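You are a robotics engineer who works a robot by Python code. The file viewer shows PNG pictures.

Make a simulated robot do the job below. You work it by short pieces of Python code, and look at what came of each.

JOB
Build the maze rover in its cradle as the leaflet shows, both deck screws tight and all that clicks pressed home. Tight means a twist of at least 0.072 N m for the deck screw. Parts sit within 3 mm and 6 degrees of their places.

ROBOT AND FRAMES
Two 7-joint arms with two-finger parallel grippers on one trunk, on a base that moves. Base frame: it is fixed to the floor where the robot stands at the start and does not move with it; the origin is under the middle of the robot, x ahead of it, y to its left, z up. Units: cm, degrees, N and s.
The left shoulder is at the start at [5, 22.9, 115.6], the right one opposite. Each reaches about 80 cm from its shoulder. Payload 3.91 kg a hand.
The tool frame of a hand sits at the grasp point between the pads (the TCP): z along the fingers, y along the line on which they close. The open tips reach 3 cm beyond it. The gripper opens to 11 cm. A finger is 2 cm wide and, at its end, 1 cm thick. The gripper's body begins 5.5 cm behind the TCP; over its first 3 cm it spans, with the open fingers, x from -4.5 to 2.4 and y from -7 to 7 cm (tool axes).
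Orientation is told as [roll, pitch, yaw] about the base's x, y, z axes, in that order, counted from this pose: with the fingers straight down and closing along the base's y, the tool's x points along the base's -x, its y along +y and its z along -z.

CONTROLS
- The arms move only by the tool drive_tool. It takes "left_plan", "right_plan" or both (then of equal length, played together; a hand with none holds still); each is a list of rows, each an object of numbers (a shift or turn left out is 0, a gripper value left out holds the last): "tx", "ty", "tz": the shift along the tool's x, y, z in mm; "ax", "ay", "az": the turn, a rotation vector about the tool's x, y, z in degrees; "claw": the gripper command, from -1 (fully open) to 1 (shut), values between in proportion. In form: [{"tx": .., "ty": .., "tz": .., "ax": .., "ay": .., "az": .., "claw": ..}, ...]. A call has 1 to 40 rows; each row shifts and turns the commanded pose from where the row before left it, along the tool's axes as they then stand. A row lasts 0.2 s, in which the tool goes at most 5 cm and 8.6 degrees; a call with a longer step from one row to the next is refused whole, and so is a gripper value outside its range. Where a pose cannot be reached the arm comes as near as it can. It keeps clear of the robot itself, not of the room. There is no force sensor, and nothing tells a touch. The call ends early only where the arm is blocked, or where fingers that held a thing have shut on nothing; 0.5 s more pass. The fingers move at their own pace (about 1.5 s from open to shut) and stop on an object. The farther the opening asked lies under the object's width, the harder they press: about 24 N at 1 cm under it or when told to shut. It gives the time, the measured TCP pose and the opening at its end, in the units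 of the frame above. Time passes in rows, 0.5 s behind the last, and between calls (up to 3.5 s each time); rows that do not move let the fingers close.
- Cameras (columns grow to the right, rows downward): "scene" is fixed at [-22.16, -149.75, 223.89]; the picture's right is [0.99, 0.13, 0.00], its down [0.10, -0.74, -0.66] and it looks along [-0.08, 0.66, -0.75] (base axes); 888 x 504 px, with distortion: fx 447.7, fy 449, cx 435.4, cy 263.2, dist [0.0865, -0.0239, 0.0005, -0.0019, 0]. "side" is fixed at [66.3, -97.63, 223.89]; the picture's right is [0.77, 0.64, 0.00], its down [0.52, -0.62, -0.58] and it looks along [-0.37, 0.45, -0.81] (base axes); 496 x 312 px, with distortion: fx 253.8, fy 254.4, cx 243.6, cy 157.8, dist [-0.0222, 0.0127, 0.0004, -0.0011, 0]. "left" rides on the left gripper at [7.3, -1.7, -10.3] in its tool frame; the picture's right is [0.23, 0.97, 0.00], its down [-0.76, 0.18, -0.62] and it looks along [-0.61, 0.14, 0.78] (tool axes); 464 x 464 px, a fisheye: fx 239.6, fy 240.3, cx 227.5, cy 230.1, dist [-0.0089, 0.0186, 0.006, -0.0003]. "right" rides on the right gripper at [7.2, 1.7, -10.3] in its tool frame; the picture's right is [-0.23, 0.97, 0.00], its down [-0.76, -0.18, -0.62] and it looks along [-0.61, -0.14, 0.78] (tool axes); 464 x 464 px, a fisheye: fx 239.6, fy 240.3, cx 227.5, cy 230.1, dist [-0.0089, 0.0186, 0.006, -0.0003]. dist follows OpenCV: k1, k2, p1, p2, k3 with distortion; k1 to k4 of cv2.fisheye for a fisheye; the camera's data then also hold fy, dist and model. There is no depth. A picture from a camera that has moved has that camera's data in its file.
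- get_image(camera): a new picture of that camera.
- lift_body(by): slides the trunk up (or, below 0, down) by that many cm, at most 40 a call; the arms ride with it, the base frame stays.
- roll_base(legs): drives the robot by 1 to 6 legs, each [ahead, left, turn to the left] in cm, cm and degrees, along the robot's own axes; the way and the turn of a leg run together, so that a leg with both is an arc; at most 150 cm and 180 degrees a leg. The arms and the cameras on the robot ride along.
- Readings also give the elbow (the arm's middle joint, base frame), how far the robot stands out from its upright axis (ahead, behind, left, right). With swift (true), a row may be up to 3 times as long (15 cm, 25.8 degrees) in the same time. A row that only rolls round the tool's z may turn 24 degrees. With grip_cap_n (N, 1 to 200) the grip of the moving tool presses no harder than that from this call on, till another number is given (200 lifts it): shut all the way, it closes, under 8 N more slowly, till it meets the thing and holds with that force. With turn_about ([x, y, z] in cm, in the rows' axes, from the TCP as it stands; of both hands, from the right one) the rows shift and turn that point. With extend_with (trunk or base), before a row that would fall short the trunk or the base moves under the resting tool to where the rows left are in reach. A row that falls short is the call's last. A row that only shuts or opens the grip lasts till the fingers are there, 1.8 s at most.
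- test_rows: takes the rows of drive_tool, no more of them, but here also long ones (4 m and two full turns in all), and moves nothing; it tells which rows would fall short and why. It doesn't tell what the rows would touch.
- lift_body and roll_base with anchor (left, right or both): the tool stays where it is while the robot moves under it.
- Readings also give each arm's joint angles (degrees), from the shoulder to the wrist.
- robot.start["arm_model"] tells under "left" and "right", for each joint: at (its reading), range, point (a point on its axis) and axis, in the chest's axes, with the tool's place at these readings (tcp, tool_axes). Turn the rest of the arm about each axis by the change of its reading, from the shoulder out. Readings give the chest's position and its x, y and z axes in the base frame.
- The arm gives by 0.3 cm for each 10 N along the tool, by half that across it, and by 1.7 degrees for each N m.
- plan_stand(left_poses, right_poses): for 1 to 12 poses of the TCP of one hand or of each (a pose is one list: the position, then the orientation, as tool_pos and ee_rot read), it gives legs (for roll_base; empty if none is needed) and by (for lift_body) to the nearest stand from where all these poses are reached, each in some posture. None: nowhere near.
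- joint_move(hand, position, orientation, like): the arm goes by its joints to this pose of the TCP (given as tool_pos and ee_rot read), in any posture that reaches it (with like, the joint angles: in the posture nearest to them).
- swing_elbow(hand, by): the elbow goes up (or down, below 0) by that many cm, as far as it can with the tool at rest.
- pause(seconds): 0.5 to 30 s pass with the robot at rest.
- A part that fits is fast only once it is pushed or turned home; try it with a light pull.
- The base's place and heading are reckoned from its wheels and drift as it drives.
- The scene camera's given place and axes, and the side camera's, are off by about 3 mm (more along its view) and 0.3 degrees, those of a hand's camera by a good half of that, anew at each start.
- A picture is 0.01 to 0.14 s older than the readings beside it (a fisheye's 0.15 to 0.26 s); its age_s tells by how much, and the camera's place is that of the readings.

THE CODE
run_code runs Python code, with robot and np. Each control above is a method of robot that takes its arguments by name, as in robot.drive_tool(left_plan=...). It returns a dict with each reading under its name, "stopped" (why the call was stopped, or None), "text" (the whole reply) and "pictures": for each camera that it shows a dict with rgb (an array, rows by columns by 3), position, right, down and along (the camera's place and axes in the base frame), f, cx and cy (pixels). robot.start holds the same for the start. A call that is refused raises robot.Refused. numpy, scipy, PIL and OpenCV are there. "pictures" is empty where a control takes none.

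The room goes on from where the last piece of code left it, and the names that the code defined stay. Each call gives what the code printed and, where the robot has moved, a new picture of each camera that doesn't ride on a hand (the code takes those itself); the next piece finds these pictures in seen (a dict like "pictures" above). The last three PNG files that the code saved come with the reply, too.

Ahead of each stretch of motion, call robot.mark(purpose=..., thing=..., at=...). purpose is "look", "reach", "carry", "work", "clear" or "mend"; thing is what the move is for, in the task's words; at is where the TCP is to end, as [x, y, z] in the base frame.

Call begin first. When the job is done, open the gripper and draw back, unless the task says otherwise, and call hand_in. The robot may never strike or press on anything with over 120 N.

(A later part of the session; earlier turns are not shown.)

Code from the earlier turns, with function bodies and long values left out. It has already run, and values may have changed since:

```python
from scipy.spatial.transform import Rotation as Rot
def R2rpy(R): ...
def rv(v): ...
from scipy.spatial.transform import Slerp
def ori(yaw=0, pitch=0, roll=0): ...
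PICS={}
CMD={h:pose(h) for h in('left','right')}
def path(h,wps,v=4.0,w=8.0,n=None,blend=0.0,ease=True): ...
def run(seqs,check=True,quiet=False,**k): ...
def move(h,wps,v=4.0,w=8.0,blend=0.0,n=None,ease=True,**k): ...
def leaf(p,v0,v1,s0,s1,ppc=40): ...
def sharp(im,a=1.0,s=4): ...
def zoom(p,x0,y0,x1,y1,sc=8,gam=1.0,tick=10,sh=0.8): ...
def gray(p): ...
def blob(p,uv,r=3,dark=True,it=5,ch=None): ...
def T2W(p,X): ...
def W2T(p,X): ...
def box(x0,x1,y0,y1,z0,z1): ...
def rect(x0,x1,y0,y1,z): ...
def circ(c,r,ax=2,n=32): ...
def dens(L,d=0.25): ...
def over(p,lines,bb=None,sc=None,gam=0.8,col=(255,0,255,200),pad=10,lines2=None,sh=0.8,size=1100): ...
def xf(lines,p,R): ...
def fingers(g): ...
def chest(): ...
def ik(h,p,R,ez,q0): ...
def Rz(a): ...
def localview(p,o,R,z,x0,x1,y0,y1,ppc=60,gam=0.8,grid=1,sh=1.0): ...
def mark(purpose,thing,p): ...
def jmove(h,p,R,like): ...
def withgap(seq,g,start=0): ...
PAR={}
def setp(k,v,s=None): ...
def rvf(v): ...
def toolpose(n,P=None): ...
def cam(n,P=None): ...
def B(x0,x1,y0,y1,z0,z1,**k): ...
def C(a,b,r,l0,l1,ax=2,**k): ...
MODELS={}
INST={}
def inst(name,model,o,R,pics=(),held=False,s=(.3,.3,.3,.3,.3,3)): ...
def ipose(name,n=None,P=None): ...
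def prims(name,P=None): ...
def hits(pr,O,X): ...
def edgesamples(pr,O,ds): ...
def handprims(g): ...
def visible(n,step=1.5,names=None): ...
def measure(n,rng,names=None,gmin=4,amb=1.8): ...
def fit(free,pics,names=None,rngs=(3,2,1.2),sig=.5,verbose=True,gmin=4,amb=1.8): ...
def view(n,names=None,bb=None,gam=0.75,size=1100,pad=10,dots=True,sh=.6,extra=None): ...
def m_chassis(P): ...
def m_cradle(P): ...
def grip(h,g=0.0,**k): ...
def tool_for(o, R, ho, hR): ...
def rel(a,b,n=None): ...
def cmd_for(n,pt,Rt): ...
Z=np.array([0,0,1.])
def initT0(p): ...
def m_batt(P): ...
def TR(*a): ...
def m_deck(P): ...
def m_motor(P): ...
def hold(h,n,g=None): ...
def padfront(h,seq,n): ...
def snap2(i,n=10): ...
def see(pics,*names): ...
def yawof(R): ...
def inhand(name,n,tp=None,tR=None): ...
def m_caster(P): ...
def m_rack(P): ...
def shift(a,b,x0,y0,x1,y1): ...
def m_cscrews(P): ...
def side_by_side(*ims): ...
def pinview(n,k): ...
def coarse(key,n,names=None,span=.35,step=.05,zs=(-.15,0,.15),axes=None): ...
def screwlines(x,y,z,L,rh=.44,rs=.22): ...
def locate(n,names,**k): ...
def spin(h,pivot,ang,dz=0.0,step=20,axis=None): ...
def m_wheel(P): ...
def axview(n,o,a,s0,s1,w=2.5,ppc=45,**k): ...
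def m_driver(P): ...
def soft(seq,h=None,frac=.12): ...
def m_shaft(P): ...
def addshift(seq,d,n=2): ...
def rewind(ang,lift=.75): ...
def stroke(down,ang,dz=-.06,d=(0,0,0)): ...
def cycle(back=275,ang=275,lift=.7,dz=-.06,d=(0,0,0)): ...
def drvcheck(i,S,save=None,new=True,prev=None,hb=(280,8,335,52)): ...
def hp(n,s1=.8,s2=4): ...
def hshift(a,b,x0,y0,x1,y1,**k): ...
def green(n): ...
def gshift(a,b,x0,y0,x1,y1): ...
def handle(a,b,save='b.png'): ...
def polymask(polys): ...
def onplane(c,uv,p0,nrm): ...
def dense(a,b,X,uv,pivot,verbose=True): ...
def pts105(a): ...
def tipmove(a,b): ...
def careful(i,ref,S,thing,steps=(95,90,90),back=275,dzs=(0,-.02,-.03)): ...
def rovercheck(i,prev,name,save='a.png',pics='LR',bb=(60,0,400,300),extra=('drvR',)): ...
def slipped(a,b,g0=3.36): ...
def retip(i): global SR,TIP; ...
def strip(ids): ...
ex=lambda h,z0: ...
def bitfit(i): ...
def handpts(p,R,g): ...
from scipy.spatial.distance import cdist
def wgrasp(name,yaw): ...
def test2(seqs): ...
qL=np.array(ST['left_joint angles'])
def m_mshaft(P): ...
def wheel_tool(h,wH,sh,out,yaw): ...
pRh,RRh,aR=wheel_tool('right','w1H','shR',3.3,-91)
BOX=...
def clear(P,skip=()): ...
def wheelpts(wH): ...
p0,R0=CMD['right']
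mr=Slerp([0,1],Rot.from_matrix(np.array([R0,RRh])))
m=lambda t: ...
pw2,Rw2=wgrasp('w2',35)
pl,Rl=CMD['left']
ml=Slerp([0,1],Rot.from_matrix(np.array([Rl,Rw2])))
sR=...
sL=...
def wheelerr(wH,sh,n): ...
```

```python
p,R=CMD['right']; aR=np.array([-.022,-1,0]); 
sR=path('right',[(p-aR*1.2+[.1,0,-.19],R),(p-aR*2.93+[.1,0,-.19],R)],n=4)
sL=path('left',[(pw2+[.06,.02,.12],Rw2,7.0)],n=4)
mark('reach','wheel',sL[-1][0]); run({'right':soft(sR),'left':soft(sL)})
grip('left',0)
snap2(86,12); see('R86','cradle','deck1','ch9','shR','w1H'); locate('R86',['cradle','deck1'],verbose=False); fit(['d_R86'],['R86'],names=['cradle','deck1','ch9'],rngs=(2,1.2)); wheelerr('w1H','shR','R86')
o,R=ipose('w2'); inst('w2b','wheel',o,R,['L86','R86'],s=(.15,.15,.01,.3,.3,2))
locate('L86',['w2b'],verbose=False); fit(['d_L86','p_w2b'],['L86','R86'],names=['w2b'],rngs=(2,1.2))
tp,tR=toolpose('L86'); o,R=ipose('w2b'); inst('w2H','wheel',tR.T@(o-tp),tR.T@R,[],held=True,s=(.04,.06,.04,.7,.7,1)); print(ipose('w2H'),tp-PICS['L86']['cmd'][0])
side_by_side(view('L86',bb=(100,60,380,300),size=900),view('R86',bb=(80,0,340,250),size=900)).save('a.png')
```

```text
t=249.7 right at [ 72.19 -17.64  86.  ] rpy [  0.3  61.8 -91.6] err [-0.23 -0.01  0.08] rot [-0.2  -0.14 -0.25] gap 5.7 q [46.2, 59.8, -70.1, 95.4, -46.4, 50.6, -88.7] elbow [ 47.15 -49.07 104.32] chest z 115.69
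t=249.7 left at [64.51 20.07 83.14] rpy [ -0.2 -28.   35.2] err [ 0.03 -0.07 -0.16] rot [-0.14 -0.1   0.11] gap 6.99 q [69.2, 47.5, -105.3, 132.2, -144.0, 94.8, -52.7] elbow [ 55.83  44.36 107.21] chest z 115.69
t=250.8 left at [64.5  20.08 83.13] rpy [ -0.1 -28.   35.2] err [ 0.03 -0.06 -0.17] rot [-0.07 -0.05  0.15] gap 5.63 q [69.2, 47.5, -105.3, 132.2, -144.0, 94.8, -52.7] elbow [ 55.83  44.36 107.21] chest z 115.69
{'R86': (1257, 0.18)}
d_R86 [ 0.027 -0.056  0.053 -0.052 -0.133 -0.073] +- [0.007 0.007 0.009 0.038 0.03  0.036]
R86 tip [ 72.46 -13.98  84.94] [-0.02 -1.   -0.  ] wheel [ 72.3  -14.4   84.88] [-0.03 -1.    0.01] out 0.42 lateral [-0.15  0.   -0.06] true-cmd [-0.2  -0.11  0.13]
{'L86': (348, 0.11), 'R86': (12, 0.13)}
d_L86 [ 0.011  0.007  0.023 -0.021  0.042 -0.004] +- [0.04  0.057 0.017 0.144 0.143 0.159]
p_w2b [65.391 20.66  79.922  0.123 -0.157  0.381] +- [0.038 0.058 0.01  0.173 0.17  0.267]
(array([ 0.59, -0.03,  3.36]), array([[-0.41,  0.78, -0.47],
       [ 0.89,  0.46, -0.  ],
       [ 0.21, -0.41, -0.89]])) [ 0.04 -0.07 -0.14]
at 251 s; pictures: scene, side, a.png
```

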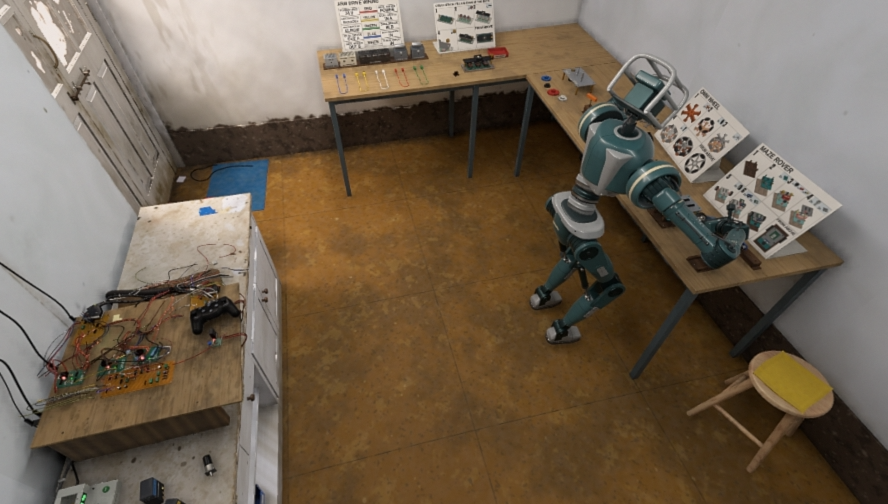

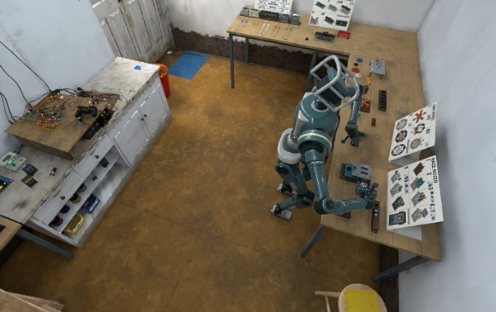

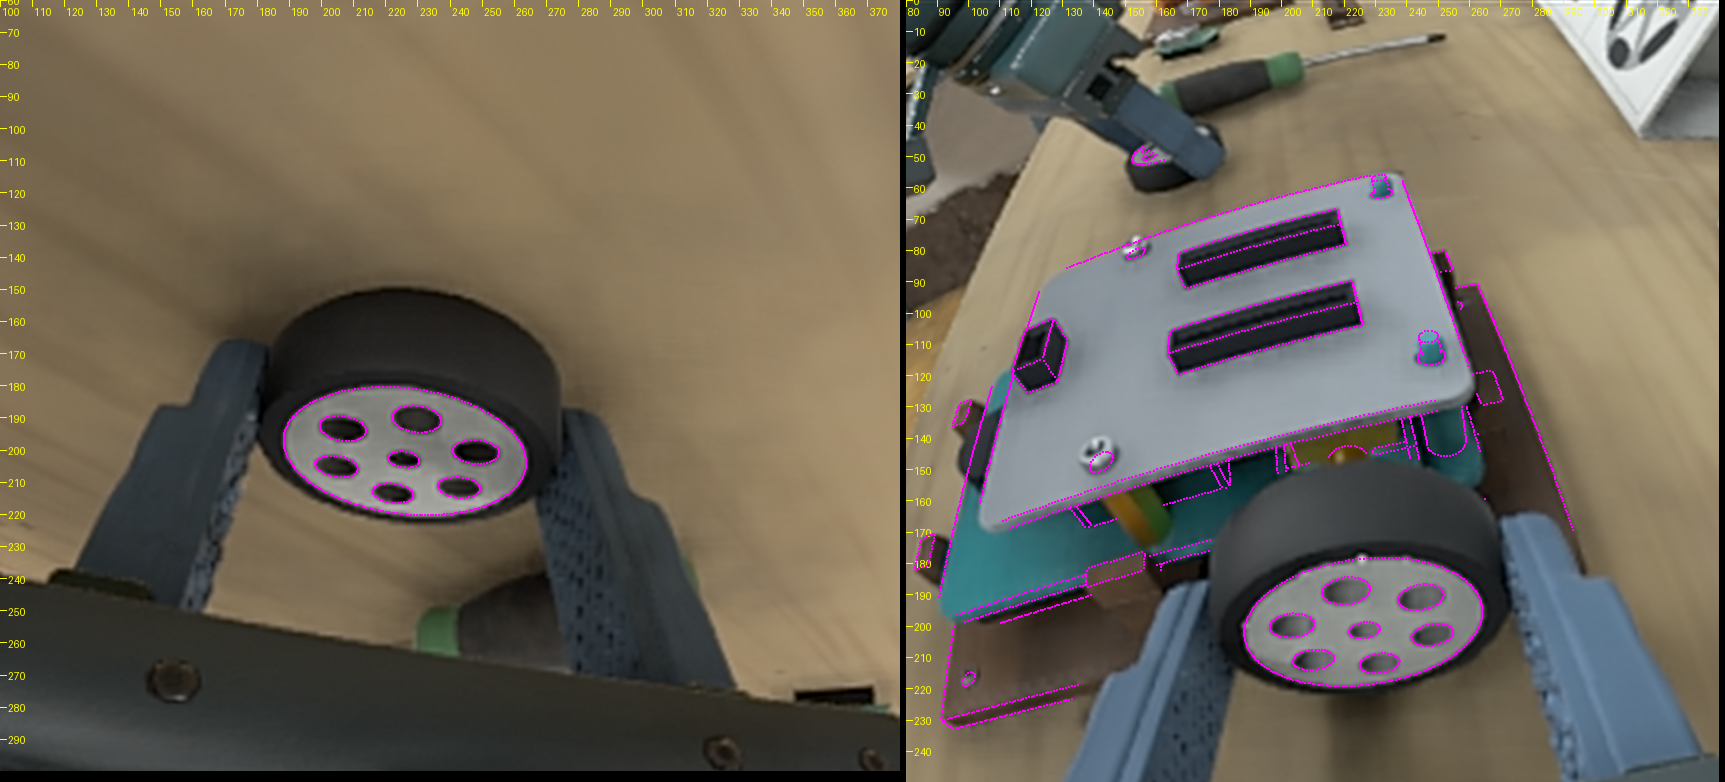

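```python
pLh,RLh,aL=wheel_tool('left','w2H','shL',3.2,88.5); print(pLh,R2rpy(RLh))
p0,R0=CMD['left']; ml=Slerp([0,1],Rot.from_matrix(np.array([R0,RLh]))); m=lambda t:ml(t).as_matrix()
sL=path('left',[(p0+[.2,-.4,3.5],m(.1)),((68.5,13.5,88.0),m(.55)),(pLh,RLh)],blend=1.2,w=8)
print([(clear(b[0]+wheelpts('w2H')@b[1].T),clear(handpts(b[0],b[1],5.6))) for b in sL])
p,R=CMD['right']; sR=padfront('right',soft(path('right',[(p-aR*.17+[.15,0,.07],R)],n=2)),len(sL))
mark('carry','wheel',pLh); run({'right':sR,'left':soft(sL)+[sL[-1]]})
snap2(87,12)
see('L87 R87','cradle','deck1','ch9','shL','shR','w1H','w2H'); INST['w1H']['via']={'L87':'R87'}; INST['w2H']['via']={'R87':'L87'}
for n in('L87','R87'): locate(n,['cradle','deck1'],verbose=False)
fit(['d_L87','d_R87','p_deck1','p_ch9'],['L87','R87'],names=['cradle','deck1','ch9'],rngs=(2,1.2))
see('R83','deck1','ch9'); fit(['d_R83'],['R83'],names=['cradle','deck1','ch9','w1','w2'],rngs=(2,1.2))
setp('p_shL',PAR['p_shL'],(.1,.1,.1,.5,.01,1)); fit(['p_shL','p_w2H'],['L87','R83','L80'],names=['shL','w2H'],rngs=(2,1.2))
wheelerr('w1H','shR','R87'); wheelerr('w2H','shL','L87')
def wring(wH,n):
    o,R=ipose(wH,n); return [np.array([o+R@[r*np.cos(a),r*np.sin(a),z] for a in np.linspace(0,2*np.pi,60)]) for r,z in((2.83,.12),(2.83,1.62))]
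side_by_side(view('L87',bb=(130,0,370,240),size=1000,extra=wring('w1H','R87')),view('R87',bb=(80,0,320,240),size=1000,extra=wring('w2H','L87'))).save('a.png')
```

```text
[72.96  6.82 86.07] [ 0.   62.27 88.46]
[(('table', 1.2), ('table', 1.4)), (('table', 2.4), ('table', 2.7)), (('table', 2.9), ('table', 3.5)), (('table', 2.8), ('table', 3.6)), (('table', 2.7), ('table', 3.8)), (('table', 2.8), ('table', 3.8)), (('table', 2.8), ('table', 3.9)), (('table', 2.8), ('table', 4.0)), (('table', 2.7), ('table', 3.9)), (('table', 2.5), ('table', 3.8)), (('table', 2.4), ('table', 3.7)), (('table', 2.3), ('table', 3.7)), (('table', 2.2), ('table', 3.7)), (('table', 2.2), ('table', 3.8)), (('table', 2.2), ('table', 3.9))]
t=254.5 right at [ 72.35 -17.48  86.14] rpy [  0.2  61.8 -91.6] err [-0.23 -0.02  0.15] rot [-0.2  -0.09 -0.16] gap 5.7 q [46.5, 59.6, -70.1, 95.3, -46.6, 50.6, -88.3] elbow [ 47.13 -48.88 104.2 ] chest z 115.72
t=254.5 left at [73.09  6.87 85.92] rpy [-0.3 62.5 88.3] err [ 0.13  0.05 -0.15] rot [-0.24 -0.13  0.11] gap 5.63 q [47.3, 47.1, -70.6, 96.0, -58.5, 45.0, -76.1] elbow [ 52.11  43.99 100.83] chest z 115.72
{'L87': (1259, 0.16), 'R87': (1212, 0.17)}
d_L87 [-0.024  0.083 -0.005 -0.032 -0.056  0.203] +- [0.014 0.012 0.017 0.059 0.044 0.053]
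d_R87 [ 0.033 -0.034  0.071 -0.154 -0.088 -0.037] +- [0.013 0.011 0.015 0.058 0.044 0.053]
p_deck1 [67.996 -6.736 86.558 -0.012  0.027 -0.656] +- [0.007 0.009 0.006 0.058 0.047 0.06 ]
p_ch9 [68.016 -6.693 83.399  0.002 -0.002 -0.795] +- [0.007 0.009 0.007 0.02  0.019 0.059]
{'R83': (1388, 0.2)}
d_R83 [ 0.096 -0.053 -0.039  0.086  0.119 -0.011] +- [0.004 0.004 0.002 0.017 0.036 0.026]
{'L87': (384, 0.13), 'R83': (83, 0.23), 'L80': (55, 0.22)}
p_shL [72.745 -1.832 84.998  0.074  0.    -0.052] +- [0.009 0.009 0.01  0.336 0.01  0.361]
p_w2H [ 0.581 -0.023  3.379  0.081 -0.161  0.017] +- [0.014 0.006 0.02  0.179 0.128 0.182]
R87 tip [ 72.46 -13.98  84.94] [-0.02 -1.   -0.  ] wheel [ 72.48 -14.19  85.06] [-0.03 -1.    0.01] out 0.22 lateral [ 0.03 -0.    0.12] true-cmd [-0.17 -0.08  0.24]
L87 tip [72.79  0.36 85.  ] [0.02 1.   0.  ] wheel [73.    3.67 84.89] [ 0.02  1.   -0.  ] out 3.31 lateral [ 0.13 -0.   -0.12] true-cmd [ 0.08  0.12 -0.14]
at 254 s; pictures: scene, side, a.png
```

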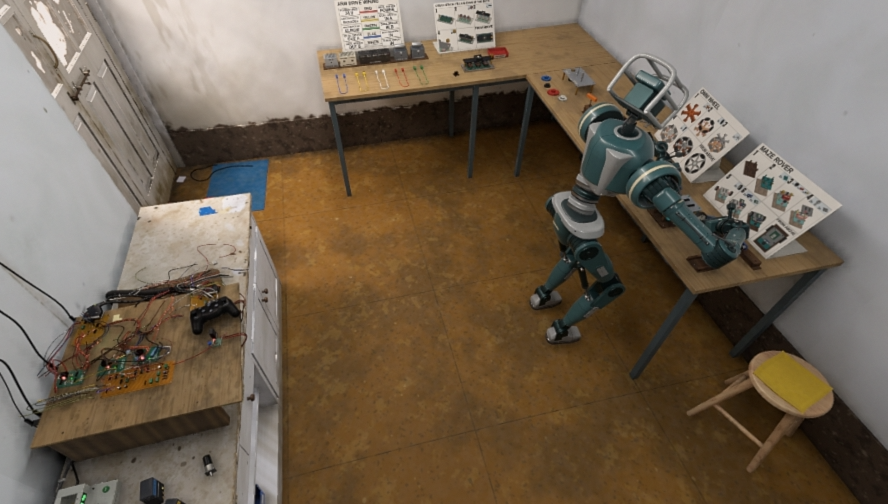

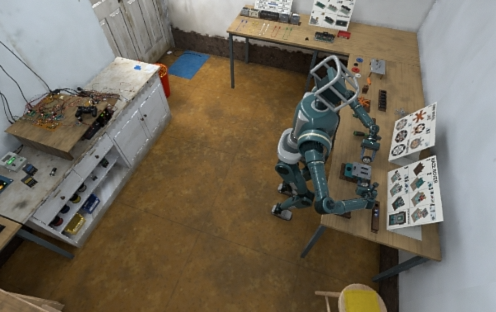

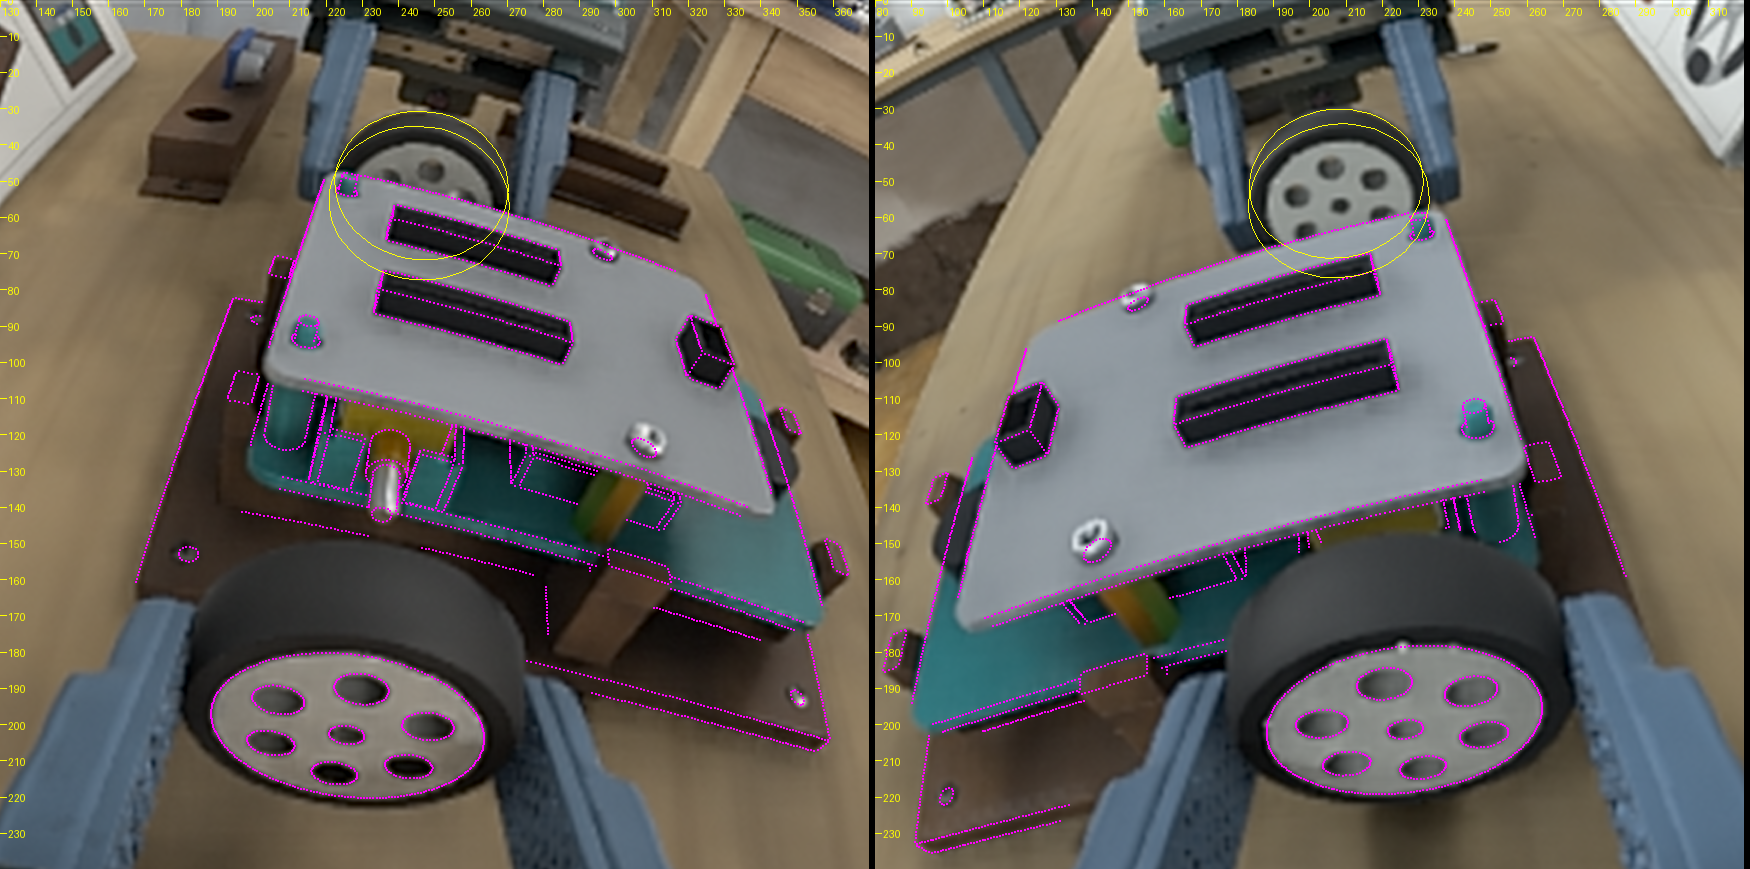

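```python
def m_wheel2(P):
    rt,h,rh,rb,rl,rc,zt=P['wheel']
    return m_wheel(P)+[C(0,0,rh,-.01,0),C(0,0,rb,-.012,0)]+[C(rc*np.cos(a),rc*np.sin(a),rl,-.012,0) for a in np.arange(6)*np.pi/3]
MODELS['wheel2']=m_wheel2; INST['w1H']['model']='wheel2'; INST['w2H']['model']='wheel2'
fit(['d_L87','d_R87','p_deck1'],['L87','R87'],names=['cradle','deck1','ch9','w1H','w2H'],rngs=(2,1.2))
wheelerr('w1H','shR','R87'); wheelerr('w2H','shL','L87')
side_by_side(view('L87',bb=(205,15,290,80),size=900),view('R87',bb=(165,15,250,80),size=900)).save('a.png')
```

```text
{'L87': (1715, 0.15), 'R87': (1744, 0.16)}
d_L87 [-0.02   0.084  0.    -0.01  -0.051  0.19 ] +- [0.008 0.007 0.012 0.049 0.034 0.034]
d_R87 [ 0.036 -0.035  0.075 -0.167 -0.079 -0.026] +- [0.009 0.007 0.011 0.049 0.037 0.035]
p_deck1 [67.996 -6.735 86.558 -0.006  0.03  -0.658] +- [0.005 0.006 0.005 0.054 0.045 0.053]
R87 tip [ 72.46 -13.98  84.94] [-0.02 -1.   -0.  ] wheel [ 72.48 -14.2   85.06] [-0.03 -1.    0.01] out 0.22 lateral [ 0.03 -0.    0.12] true-cmd [-0.17 -0.08  0.25]
L87 tip [72.79  0.36 85.  ] [0.02 1.   0.  ] wheel [73.    3.67 84.89] [ 0.02  1.   -0.  ] out 3.32 lateral [ 0.14 -0.   -0.12] true-cmd [ 0.09  0.12 -0.13]
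at 254 s; pictures: a.png
```

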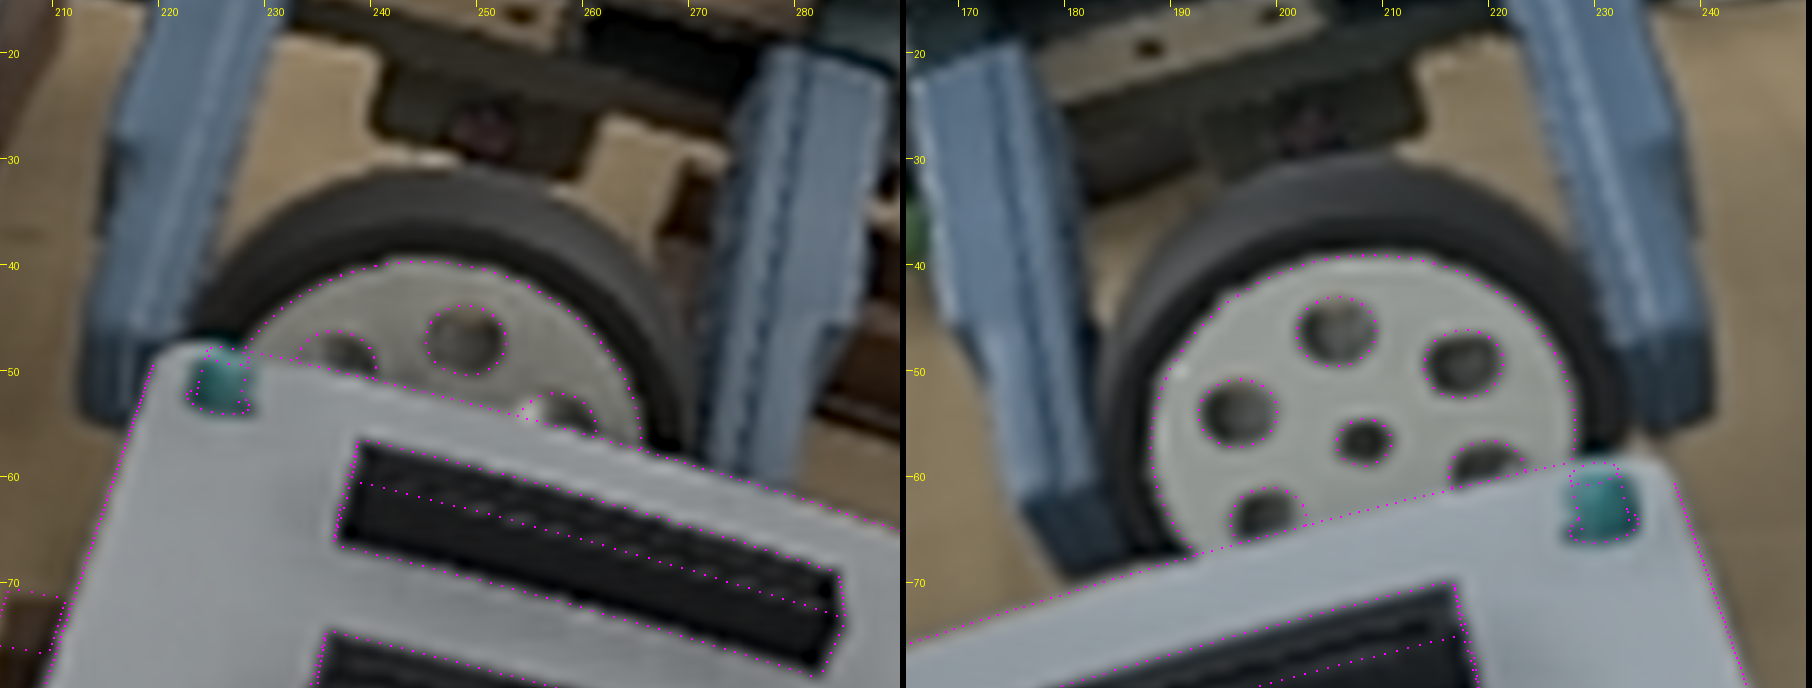

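```python
aL=np.array([.022,1,0]); aR=-aL
def both(i,save='a.png',free=('p_deck1','p_ch9')):
    l,r=f'L{i}',f'R{i}'; snap2(i,12); see(l+' '+r,'cradle','deck1','ch9','w1H','w2H'); INST['w1H']['via'][l]=r; INST['w2H']['via'][r]=l
    for n in(l,r): locate(n,['cradle','deck1'],verbose=False)
    fit(['p_w1H'],[r],names=['w1H'],rngs=(3,2,1.2),verbose=False); fit(['p_w2H'],[l],names=['w2H'],rngs=(3,2,1.2),verbose=False)
    fit(['d_'+l,'d_'+r]+list(free),[l,r],names=['cradle','deck1','ch9','w1H','w2H'],rngs=(2,1.2),verbose=False)
    print('deck',PAR['p_deck1'],'w1H',PAR['p_w1H'],'w2H',PAR['p_w2H'])
    od,Rd=ipose('deck1')
    for wH,n in(('w1H',r),('w2H',l)):
        ow,Rw=ipose(wH,n); print(n,'wheel in deck',Rd.T@(ow-od),Rd.T@Rw[:,2],'rel tip',Rd.T@(ow-od)-TIPD[wH],'true-cmd',toolpose(n)[0]-PICS[n]['cmd'][0])
    side_by_side(view(l,bb=(130,0,370,240),size=1000),view(r,bb=(80,0,320,240),size=1000)).save(save)
od,Rd=ipose('deck1'); TIPD={}
for wH,sh in(('w1H','shR'),('w2H','shL')):
    o,R=ipose(sh); TIPD[wH]=Rd.T@(o+R[:,2]*PAR['mshaft'][3]-od)
TIPD['w1H'][2]=-1.58; print(TIPD)
setp('p_deck1',PAR['p_deck1'],(.2,.2,.2,1,1,1))
for k in('p_w1H','p_w2H'): setp(k,PAR[k],(.1,.1,.05,2,2,2))
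p,R=CMD['left']; sL=soft(path('left',[(p-aL*1.3+[-.13,0,.12],R),(p-aL*3.1+[-.13,0,.12],R)],n=5))
p,R=CMD['right']; sR=padfront('right',soft(path('right',[(p-aR*.07+[-.02,0,-.07],R)],n=2)),len(sL))
mark('carry','wheel',sL[-1][0]); run({'right':sR,'left':sL+[sL[-1]]}); both(88)
```

```text
{'w1H': array([ 4.61, -7.15, -1.58]), 'w2H': array([ 4.66,  7.19, -1.55])}
t=255.9 right at [ 72.37 -17.36  86.06] rpy [  0.3  61.8 -91.6] err [-0.2   0.03  0.14] rot [-0.2  -0.14 -0.25] gap 5.7 q [46.3, 59.2, -70.2, 95.1, -46.7, 50.5, -88.4] elbow [ 47.37 -48.72 104.08] chest z 115.72
t=255.9 left at [72.66  3.73 85.96] rpy [-0.3 62.5 88.3] err [-0.1   0.01 -0.23] rot [-0.24 -0.13  0.11] gap 5.63 q [48.8, 43.5, -72.8, 96.6, -62.3, 41.9, -71.3] elbow [ 53.31  42.78 100.53] chest z 115.72
deck [67.99 -6.73 86.57 -0.05  0.   -0.74] w1H [ 0.54 -0.04  3.51  0.13 -0.29 -0.02] w2H [ 0.57 -0.02  3.39 -0.01 -0.13  0.03]
R88 wheel in deck [ 4.67 -7.25 -1.68] [-0.   -1.    0.01] rel tip [ 0.07 -0.1  -0.1 ] true-cmd [-0.14 -0.04  0.17]
L88 wheel in deck [ 4.55  7.3  -1.6 ] [0. 1. 0.] rel tip [-0.1   0.11 -0.05] true-cmd [-0.02  0.02 -0.16]
at 256 s; pictures: scene, side, a.png
```

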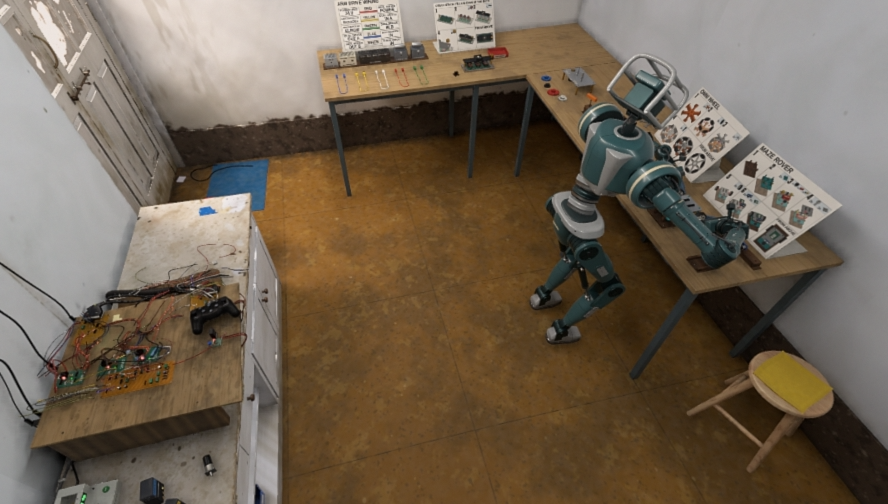

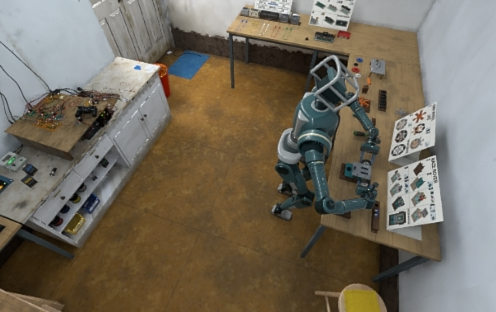

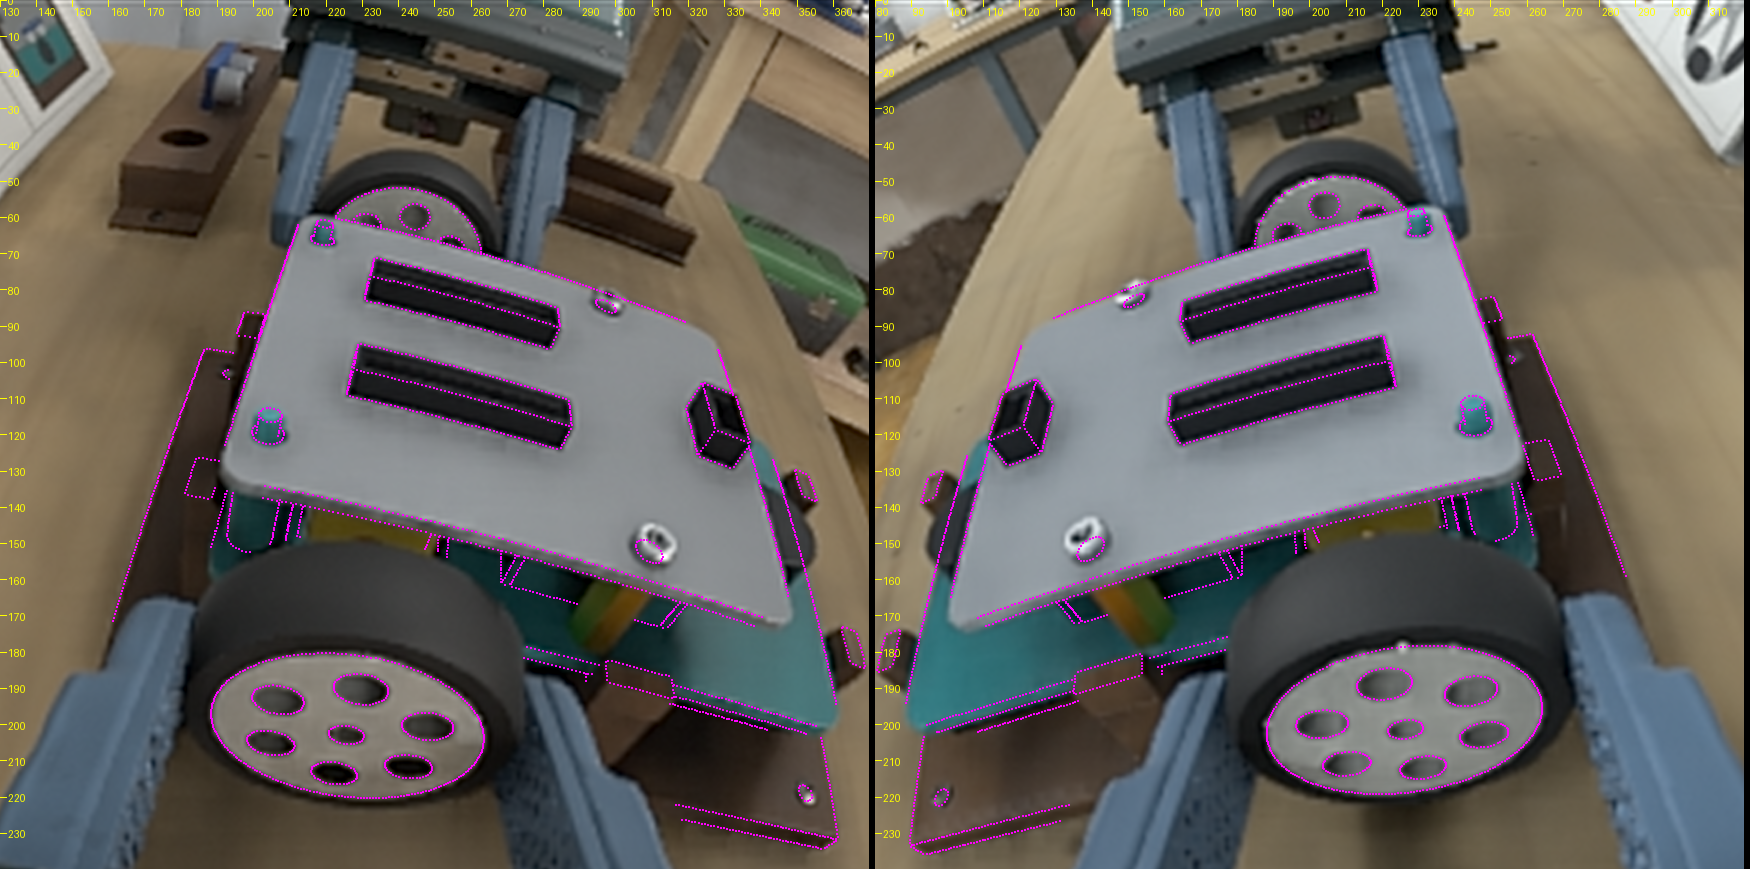

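```python
def push(dl,dr,cl=(0,0,0),cr=(0,0,0),n=3):
    S={}
    for h,d,c,a in(('left',dl,cl,aL),('right',dr,cr,aR)):
        p,R=CMD[h]; c=np.array(c,float); S[h]=[(p+c-a*d*f,R) for f in ([.08] if (np.any(cl) or np.any(cr)) else [])+list(np.linspace(0,1,n+1)[1:])+[1]]
    return S
S=push(.52,.52,(.08,0,.05),(-.05,0,.06)); mark('work','wheels',S['left'][-1][0]); run(S); both(89)
```

```text
t=257.0 left at [72.89  3.11 86.17] rpy [-0.3 62.3 88.2] err [ 0.06 -0.09 -0.07] rot [-0.04 -0.14  0.01] gap 5.63 q [49.2, 42.6, -73.1, 96.3, -62.9, 41.5, -70.5] elbow [ 53.62  42.19 100.12] chest z 115.72
t=257.0 right at [ 72.32 -16.86  86.01] rpy [  0.3  61.9 -91.7] err [-0.21  0.01  0.03] rot [-0.1  -0.14 -0.35] gap 5.7 q [46.5, 59.0, -70.3, 95.6, -47.1, 49.9, -87.7] elbow [ 47.52 -48.8  103.92] chest z 115.72
deck [67.99 -6.74 86.57  0.05  0.02 -0.78] w1H [ 0.54 -0.04  3.51  0.13 -0.28 -0.  ] w2H [ 0.57 -0.02  3.39 -0.01 -0.13  0.03]
R89 wheel in deck [ 4.63 -6.88 -1.57] [-0.   -1.    0.01] rel tip [0.02 0.27 0.01] true-cmd [-0.13 -0.21  0.2 ]
L89 wheel in deck [ 4.69  6.79 -1.52] [0. 1. 0.] rel tip [ 0.03 -0.4   0.04] true-cmd [ 0.06  0.01 -0.11]
at 257 s; pictures: scene, side, a.png
```

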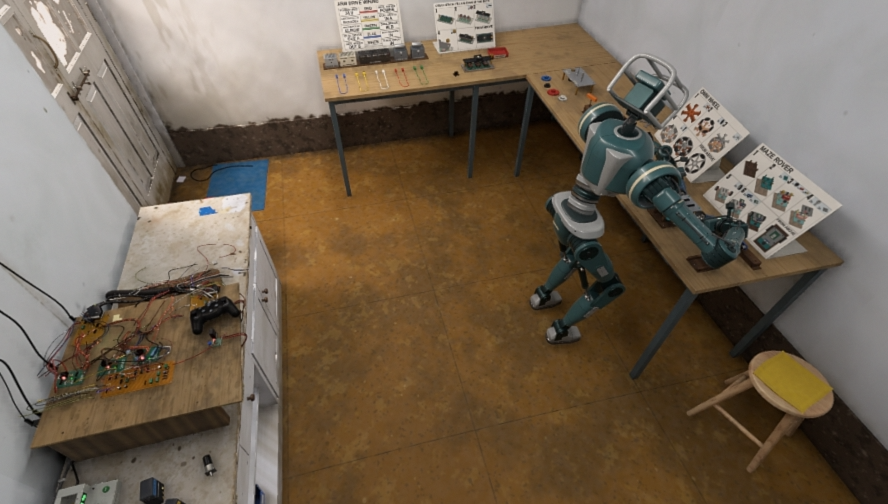

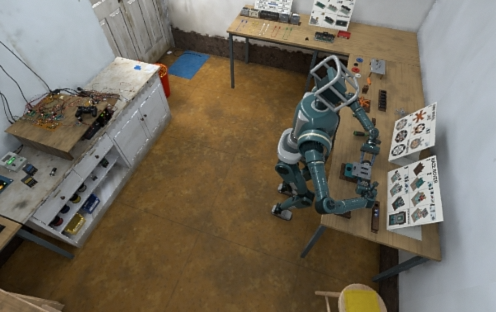

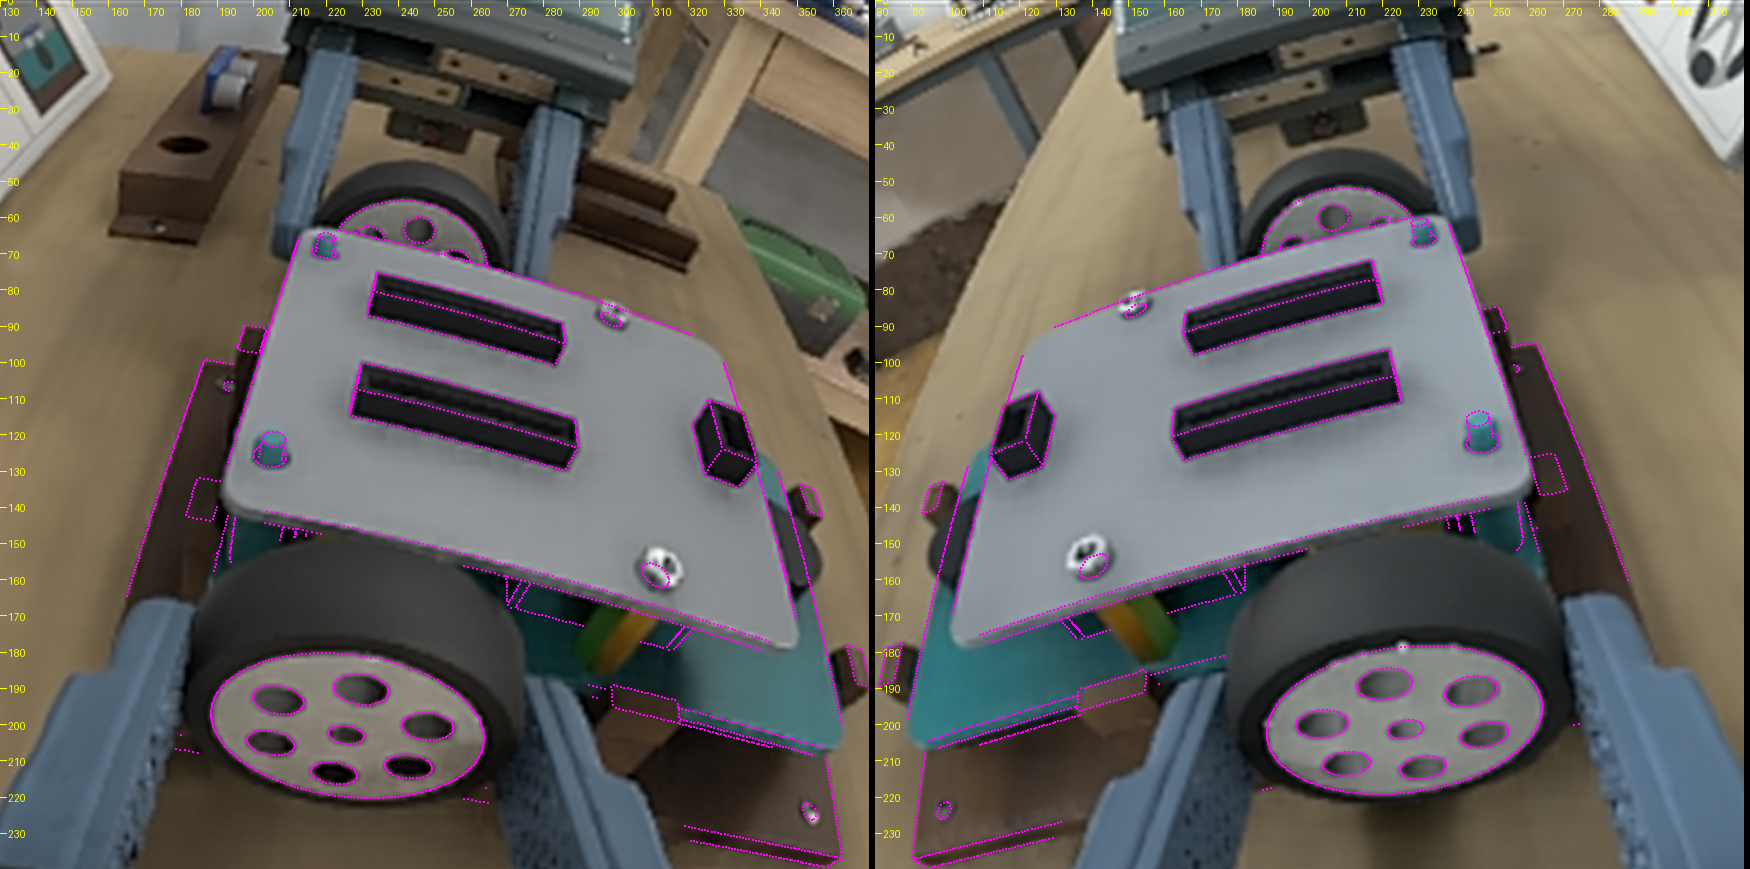

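```python
S=push(1.0,1.05,n=4); mark('work','wheels',S['left'][-1][0]); run(S); both(90)
```

```text
t=258.3 left at [72.76  2.18 86.15] rpy [-0.2 61.9 88.4] err [-0.05 -0.02 -0.09] rot [ 0.36 -0.1   0.12] gap 5.63 q [50.0, 41.7, -74.1, 96.7, -64.4, 40.7, -68.4] elbow [ 54.19  41.66 100.35] chest z 115.72
t=258.3 right at [ 72.31 -15.88  86.1 ] rpy [  0.2  61.9 -91.7] err [-0.24 -0.06  0.12] rot [-0.1  -0.09 -0.26] gap 5.7 q [46.8, 58.0, -70.7, 96.1, -48.1, 48.9, -86.4] elbow [ 47.98 -48.58 103.94] chest z 115.72
deck [67.99 -6.74 86.58  0.24  0.01 -0.67] w1H [ 0.54 -0.04  3.52  0.16 -0.25  0.  ] w2H [ 0.57 -0.02  3.39  0.01 -0.1   0.02]
R90 wheel in deck [ 4.61 -5.85 -1.56] [-0.   -1.    0.01] rel tip [0.01 1.3  0.02] true-cmd [-0.14 -0.21  0.2 ]
L90 wheel in deck [ 4.62  5.94 -1.5 ] [0. 1. 0.] rel tip [-0.03 -1.25  0.05] true-cmd [-0.03  0.17 -0.05]
at 258 s; pictures: scene, side, a.png
```

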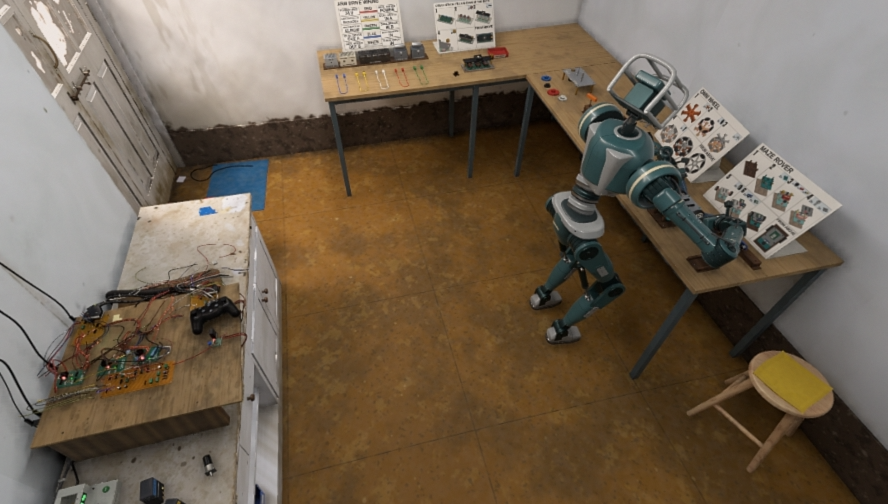

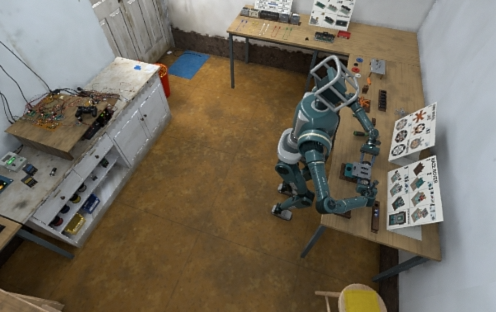

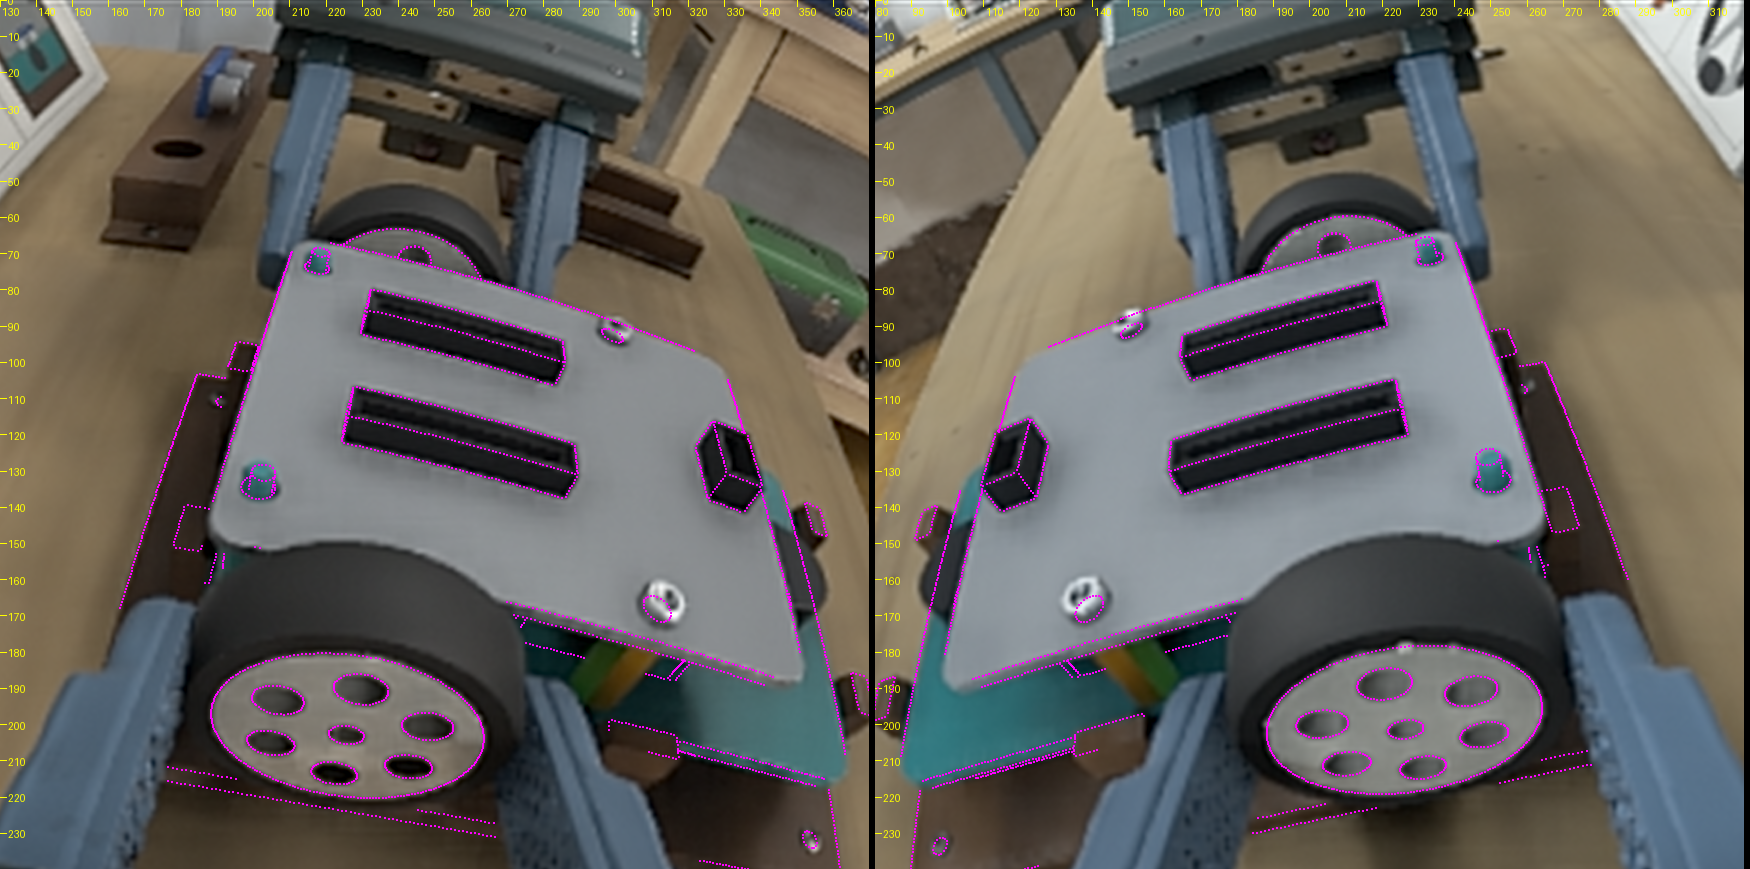

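```python
S=push(.5,.5,n=3); mark('work','wheels',S['left'][-1][0]); run(S); both(91)
```

```text
t=259.2 left at [72.75  2.15 86.17] rpy [-0.4 61.7 88.5] err [-0.05  0.45 -0.07] rot [ 0.56 -0.2   0.39] gap 5.63 q [50.1, 41.7, -74.2, 96.8, -64.8, 40.5, -67.9] elbow [ 54.02  41.72 100.47] chest z 115.72
t=259.2 right at [ 72.37 -15.86  86.09] rpy [  0.1  61.7 -91.3] err [-0.19 -0.54  0.11] rot [-0.3  -0.04  0.23] gap 5.7 q [47.0, 57.7, -70.7, 95.7, -48.2, 49.4, -86.4] elbow [ 47.9  -48.56 103.61] chest z 115.72
deck [68.   -6.73 86.58  0.2   0.04 -0.7 ] w1H [ 0.55 -0.04  3.51  0.09 -0.28  0.01] w2H [ 0.57 -0.02  3.39 -0.03 -0.12 -0.02]
R91 wheel in deck [ 4.64 -5.83 -1.56] [-0.   -1.    0.02] rel tip [0.04 1.32 0.02] true-cmd [-0.1  -0.67  0.21]
L91 wheel in deck [ 4.62  5.9  -1.51] [0.   1.   0.01] rel tip [-0.04 -1.29  0.04] true-cmd [-0.02  0.64 -0.05]
at 259 s; pictures: scene, side, a.png
```

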